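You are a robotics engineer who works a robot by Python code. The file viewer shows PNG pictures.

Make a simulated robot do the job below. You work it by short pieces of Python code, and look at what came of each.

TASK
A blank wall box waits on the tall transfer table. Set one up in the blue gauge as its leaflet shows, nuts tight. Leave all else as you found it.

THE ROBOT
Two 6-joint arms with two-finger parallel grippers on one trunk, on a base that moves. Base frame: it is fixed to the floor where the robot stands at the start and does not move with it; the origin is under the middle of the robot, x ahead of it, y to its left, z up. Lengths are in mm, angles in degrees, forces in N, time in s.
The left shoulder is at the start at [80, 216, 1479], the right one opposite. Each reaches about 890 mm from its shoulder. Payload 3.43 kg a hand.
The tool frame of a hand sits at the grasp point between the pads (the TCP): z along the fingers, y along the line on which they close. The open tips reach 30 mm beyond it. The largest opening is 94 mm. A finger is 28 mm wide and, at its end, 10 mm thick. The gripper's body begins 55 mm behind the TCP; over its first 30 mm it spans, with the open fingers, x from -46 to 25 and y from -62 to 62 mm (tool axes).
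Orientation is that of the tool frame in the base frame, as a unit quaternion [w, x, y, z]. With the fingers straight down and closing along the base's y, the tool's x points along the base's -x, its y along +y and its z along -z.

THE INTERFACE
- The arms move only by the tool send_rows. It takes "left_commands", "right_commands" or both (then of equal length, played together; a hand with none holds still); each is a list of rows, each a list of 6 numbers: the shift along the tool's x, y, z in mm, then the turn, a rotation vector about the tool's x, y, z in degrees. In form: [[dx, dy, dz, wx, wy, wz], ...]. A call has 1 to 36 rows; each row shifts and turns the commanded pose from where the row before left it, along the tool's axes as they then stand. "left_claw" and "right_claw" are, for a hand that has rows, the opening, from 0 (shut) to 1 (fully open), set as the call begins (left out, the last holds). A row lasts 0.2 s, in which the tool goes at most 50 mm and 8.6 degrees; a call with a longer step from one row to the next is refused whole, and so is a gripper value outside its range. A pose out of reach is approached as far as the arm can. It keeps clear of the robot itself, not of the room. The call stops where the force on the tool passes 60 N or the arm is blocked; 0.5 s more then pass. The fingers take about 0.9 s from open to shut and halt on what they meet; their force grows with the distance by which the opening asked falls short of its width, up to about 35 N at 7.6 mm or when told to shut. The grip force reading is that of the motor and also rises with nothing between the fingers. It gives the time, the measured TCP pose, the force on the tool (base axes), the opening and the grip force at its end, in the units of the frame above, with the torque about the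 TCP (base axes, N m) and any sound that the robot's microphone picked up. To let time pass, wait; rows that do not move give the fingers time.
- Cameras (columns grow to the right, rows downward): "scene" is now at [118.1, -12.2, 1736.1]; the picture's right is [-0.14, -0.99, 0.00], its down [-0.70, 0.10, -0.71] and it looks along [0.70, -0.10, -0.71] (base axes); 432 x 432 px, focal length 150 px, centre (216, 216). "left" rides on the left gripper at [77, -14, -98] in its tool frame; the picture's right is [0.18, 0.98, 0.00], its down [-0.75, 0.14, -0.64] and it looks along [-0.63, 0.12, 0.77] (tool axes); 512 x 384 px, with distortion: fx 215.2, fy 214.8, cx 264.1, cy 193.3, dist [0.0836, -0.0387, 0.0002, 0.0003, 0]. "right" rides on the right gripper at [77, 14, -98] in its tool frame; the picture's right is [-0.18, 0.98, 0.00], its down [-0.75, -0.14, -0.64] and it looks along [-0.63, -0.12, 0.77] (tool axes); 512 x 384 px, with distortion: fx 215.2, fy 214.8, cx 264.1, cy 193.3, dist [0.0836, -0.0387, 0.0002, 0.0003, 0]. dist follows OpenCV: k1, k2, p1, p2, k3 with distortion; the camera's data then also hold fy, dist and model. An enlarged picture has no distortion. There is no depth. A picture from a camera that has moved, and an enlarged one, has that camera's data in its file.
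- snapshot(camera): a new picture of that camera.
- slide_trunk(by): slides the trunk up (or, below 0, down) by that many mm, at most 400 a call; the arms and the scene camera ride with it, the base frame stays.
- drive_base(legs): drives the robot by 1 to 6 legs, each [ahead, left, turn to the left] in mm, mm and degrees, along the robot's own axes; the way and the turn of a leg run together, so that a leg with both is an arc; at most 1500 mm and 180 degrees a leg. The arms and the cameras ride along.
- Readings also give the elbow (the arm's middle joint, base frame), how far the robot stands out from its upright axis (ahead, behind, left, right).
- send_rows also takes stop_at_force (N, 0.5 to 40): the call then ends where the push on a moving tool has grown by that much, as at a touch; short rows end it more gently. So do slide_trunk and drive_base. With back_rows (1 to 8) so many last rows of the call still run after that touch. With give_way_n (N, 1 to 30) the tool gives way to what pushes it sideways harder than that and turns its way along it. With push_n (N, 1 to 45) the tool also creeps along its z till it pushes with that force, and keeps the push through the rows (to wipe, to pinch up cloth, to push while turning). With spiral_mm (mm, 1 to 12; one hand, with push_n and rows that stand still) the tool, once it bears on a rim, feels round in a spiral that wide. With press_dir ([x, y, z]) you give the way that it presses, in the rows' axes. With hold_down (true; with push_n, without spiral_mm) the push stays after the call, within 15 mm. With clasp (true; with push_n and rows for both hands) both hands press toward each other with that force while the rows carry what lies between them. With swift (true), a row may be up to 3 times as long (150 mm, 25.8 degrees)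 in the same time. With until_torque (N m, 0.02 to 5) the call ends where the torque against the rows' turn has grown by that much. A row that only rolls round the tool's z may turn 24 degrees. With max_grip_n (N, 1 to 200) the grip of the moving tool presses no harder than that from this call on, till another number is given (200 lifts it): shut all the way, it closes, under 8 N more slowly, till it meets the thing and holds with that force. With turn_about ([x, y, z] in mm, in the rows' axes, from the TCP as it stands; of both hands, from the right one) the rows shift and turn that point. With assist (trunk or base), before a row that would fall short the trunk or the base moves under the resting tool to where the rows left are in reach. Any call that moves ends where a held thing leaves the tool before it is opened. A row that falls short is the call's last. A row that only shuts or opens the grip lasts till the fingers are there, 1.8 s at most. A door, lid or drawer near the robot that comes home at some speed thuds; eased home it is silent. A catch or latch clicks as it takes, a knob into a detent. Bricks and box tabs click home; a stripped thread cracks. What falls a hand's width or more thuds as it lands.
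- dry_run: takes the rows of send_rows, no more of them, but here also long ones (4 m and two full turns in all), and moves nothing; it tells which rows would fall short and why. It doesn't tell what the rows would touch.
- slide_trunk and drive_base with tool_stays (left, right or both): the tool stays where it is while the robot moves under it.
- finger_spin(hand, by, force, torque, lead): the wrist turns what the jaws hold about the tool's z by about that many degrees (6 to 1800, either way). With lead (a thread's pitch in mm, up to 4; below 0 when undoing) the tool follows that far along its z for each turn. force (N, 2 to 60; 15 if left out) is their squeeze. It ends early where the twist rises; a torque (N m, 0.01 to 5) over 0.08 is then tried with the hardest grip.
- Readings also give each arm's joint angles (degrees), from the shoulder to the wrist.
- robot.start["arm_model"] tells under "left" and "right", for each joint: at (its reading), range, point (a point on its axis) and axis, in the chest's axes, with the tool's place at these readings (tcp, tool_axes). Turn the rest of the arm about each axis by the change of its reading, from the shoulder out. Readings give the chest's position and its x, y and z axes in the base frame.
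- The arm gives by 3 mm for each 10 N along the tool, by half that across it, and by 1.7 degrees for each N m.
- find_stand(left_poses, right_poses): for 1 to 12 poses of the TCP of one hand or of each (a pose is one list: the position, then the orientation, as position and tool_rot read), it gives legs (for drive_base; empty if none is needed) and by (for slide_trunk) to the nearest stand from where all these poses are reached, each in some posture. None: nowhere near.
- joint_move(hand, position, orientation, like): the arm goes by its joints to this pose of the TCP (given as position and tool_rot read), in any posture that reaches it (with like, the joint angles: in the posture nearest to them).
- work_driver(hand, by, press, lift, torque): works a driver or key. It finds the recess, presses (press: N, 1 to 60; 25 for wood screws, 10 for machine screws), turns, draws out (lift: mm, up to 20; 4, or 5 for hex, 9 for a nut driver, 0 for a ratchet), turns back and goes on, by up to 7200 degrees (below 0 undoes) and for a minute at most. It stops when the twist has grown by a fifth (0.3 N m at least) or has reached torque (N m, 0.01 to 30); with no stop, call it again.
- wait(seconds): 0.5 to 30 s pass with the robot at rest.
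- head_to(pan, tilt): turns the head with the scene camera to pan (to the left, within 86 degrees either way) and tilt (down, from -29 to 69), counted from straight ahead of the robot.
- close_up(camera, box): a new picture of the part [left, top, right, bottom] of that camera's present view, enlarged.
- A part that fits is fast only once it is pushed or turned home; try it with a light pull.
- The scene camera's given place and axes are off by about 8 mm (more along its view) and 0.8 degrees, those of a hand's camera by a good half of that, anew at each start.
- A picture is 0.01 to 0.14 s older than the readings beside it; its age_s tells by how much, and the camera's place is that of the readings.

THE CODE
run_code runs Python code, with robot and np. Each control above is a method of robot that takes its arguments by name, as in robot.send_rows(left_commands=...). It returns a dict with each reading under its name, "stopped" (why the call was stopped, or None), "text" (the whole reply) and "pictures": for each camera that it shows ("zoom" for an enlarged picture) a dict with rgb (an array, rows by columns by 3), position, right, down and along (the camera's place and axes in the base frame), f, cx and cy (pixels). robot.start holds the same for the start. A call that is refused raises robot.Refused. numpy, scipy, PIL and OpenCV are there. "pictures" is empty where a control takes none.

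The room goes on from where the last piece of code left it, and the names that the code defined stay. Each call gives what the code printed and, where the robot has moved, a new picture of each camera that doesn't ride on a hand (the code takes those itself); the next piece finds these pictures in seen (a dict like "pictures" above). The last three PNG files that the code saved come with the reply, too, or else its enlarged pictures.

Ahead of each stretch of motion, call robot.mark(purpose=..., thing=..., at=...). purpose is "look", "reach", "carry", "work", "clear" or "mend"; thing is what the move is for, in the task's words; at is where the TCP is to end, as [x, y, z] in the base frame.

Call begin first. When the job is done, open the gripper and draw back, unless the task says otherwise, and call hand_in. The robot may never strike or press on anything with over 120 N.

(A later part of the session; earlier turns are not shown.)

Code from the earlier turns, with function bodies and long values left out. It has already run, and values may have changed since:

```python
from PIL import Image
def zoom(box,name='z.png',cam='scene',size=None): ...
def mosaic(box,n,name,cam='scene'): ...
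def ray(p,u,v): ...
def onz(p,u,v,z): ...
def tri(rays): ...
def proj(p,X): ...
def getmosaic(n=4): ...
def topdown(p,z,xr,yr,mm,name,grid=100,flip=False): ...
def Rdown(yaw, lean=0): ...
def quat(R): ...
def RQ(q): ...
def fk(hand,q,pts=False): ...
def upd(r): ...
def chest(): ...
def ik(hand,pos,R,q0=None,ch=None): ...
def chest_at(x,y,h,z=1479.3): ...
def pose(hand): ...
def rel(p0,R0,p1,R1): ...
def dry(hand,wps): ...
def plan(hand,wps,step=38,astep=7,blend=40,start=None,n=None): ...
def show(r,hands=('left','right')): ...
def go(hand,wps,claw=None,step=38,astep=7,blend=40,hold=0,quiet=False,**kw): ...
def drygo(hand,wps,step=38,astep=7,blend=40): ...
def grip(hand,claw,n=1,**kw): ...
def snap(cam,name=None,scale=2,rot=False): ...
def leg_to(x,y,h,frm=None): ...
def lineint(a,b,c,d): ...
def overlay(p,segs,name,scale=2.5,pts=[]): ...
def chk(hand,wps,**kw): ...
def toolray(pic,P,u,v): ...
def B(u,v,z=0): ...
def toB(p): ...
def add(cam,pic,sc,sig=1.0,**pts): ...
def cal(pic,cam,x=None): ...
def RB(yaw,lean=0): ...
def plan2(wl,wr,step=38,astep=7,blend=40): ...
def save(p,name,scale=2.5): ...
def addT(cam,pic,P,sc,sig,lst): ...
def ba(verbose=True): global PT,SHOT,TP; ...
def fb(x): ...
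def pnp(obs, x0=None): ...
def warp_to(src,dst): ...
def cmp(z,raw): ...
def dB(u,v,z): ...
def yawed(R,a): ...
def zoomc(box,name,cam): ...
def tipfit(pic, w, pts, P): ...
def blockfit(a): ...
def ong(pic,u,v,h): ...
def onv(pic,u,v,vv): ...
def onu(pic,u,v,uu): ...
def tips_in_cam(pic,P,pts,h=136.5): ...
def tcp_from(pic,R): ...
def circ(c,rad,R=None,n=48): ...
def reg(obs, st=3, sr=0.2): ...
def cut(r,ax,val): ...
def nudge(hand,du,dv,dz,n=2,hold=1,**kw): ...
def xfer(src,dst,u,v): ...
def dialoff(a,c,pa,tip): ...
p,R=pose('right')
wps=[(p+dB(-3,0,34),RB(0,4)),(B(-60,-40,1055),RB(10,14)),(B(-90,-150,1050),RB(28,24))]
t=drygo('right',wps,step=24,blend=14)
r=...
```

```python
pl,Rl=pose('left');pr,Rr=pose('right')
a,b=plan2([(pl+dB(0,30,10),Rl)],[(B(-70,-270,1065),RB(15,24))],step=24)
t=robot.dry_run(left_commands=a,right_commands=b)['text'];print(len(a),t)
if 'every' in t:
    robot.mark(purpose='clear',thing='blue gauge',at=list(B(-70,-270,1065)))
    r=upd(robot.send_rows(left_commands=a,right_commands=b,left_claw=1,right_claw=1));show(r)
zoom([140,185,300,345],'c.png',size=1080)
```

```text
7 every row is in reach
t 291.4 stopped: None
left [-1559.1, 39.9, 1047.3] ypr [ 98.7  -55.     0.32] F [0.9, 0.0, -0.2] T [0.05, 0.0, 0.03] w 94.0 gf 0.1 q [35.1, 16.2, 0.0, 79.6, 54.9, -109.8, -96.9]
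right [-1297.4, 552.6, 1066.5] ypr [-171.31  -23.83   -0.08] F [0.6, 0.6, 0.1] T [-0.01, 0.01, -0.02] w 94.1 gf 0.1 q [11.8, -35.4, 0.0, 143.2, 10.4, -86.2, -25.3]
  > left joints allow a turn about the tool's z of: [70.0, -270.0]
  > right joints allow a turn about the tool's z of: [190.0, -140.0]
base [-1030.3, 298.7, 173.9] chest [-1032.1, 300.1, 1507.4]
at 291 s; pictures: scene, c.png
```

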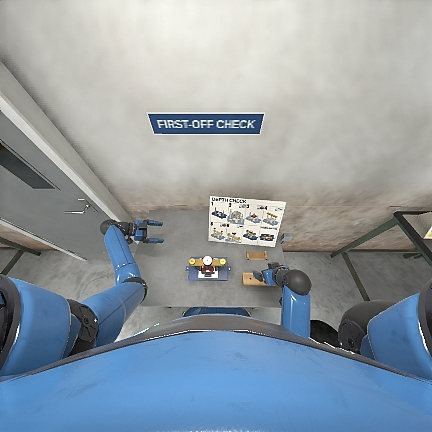

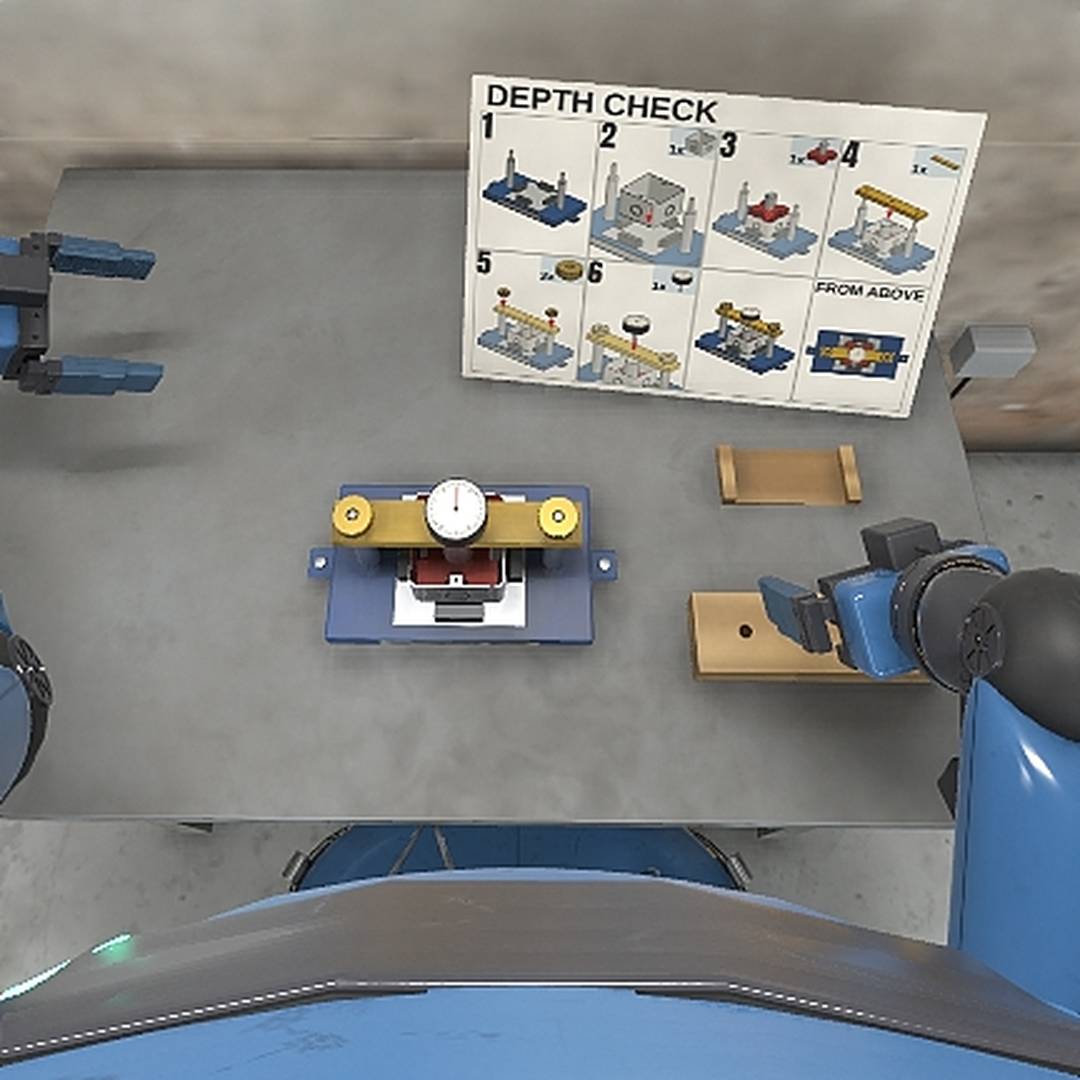

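Request:
hand_in()

```text
Handed in.
```

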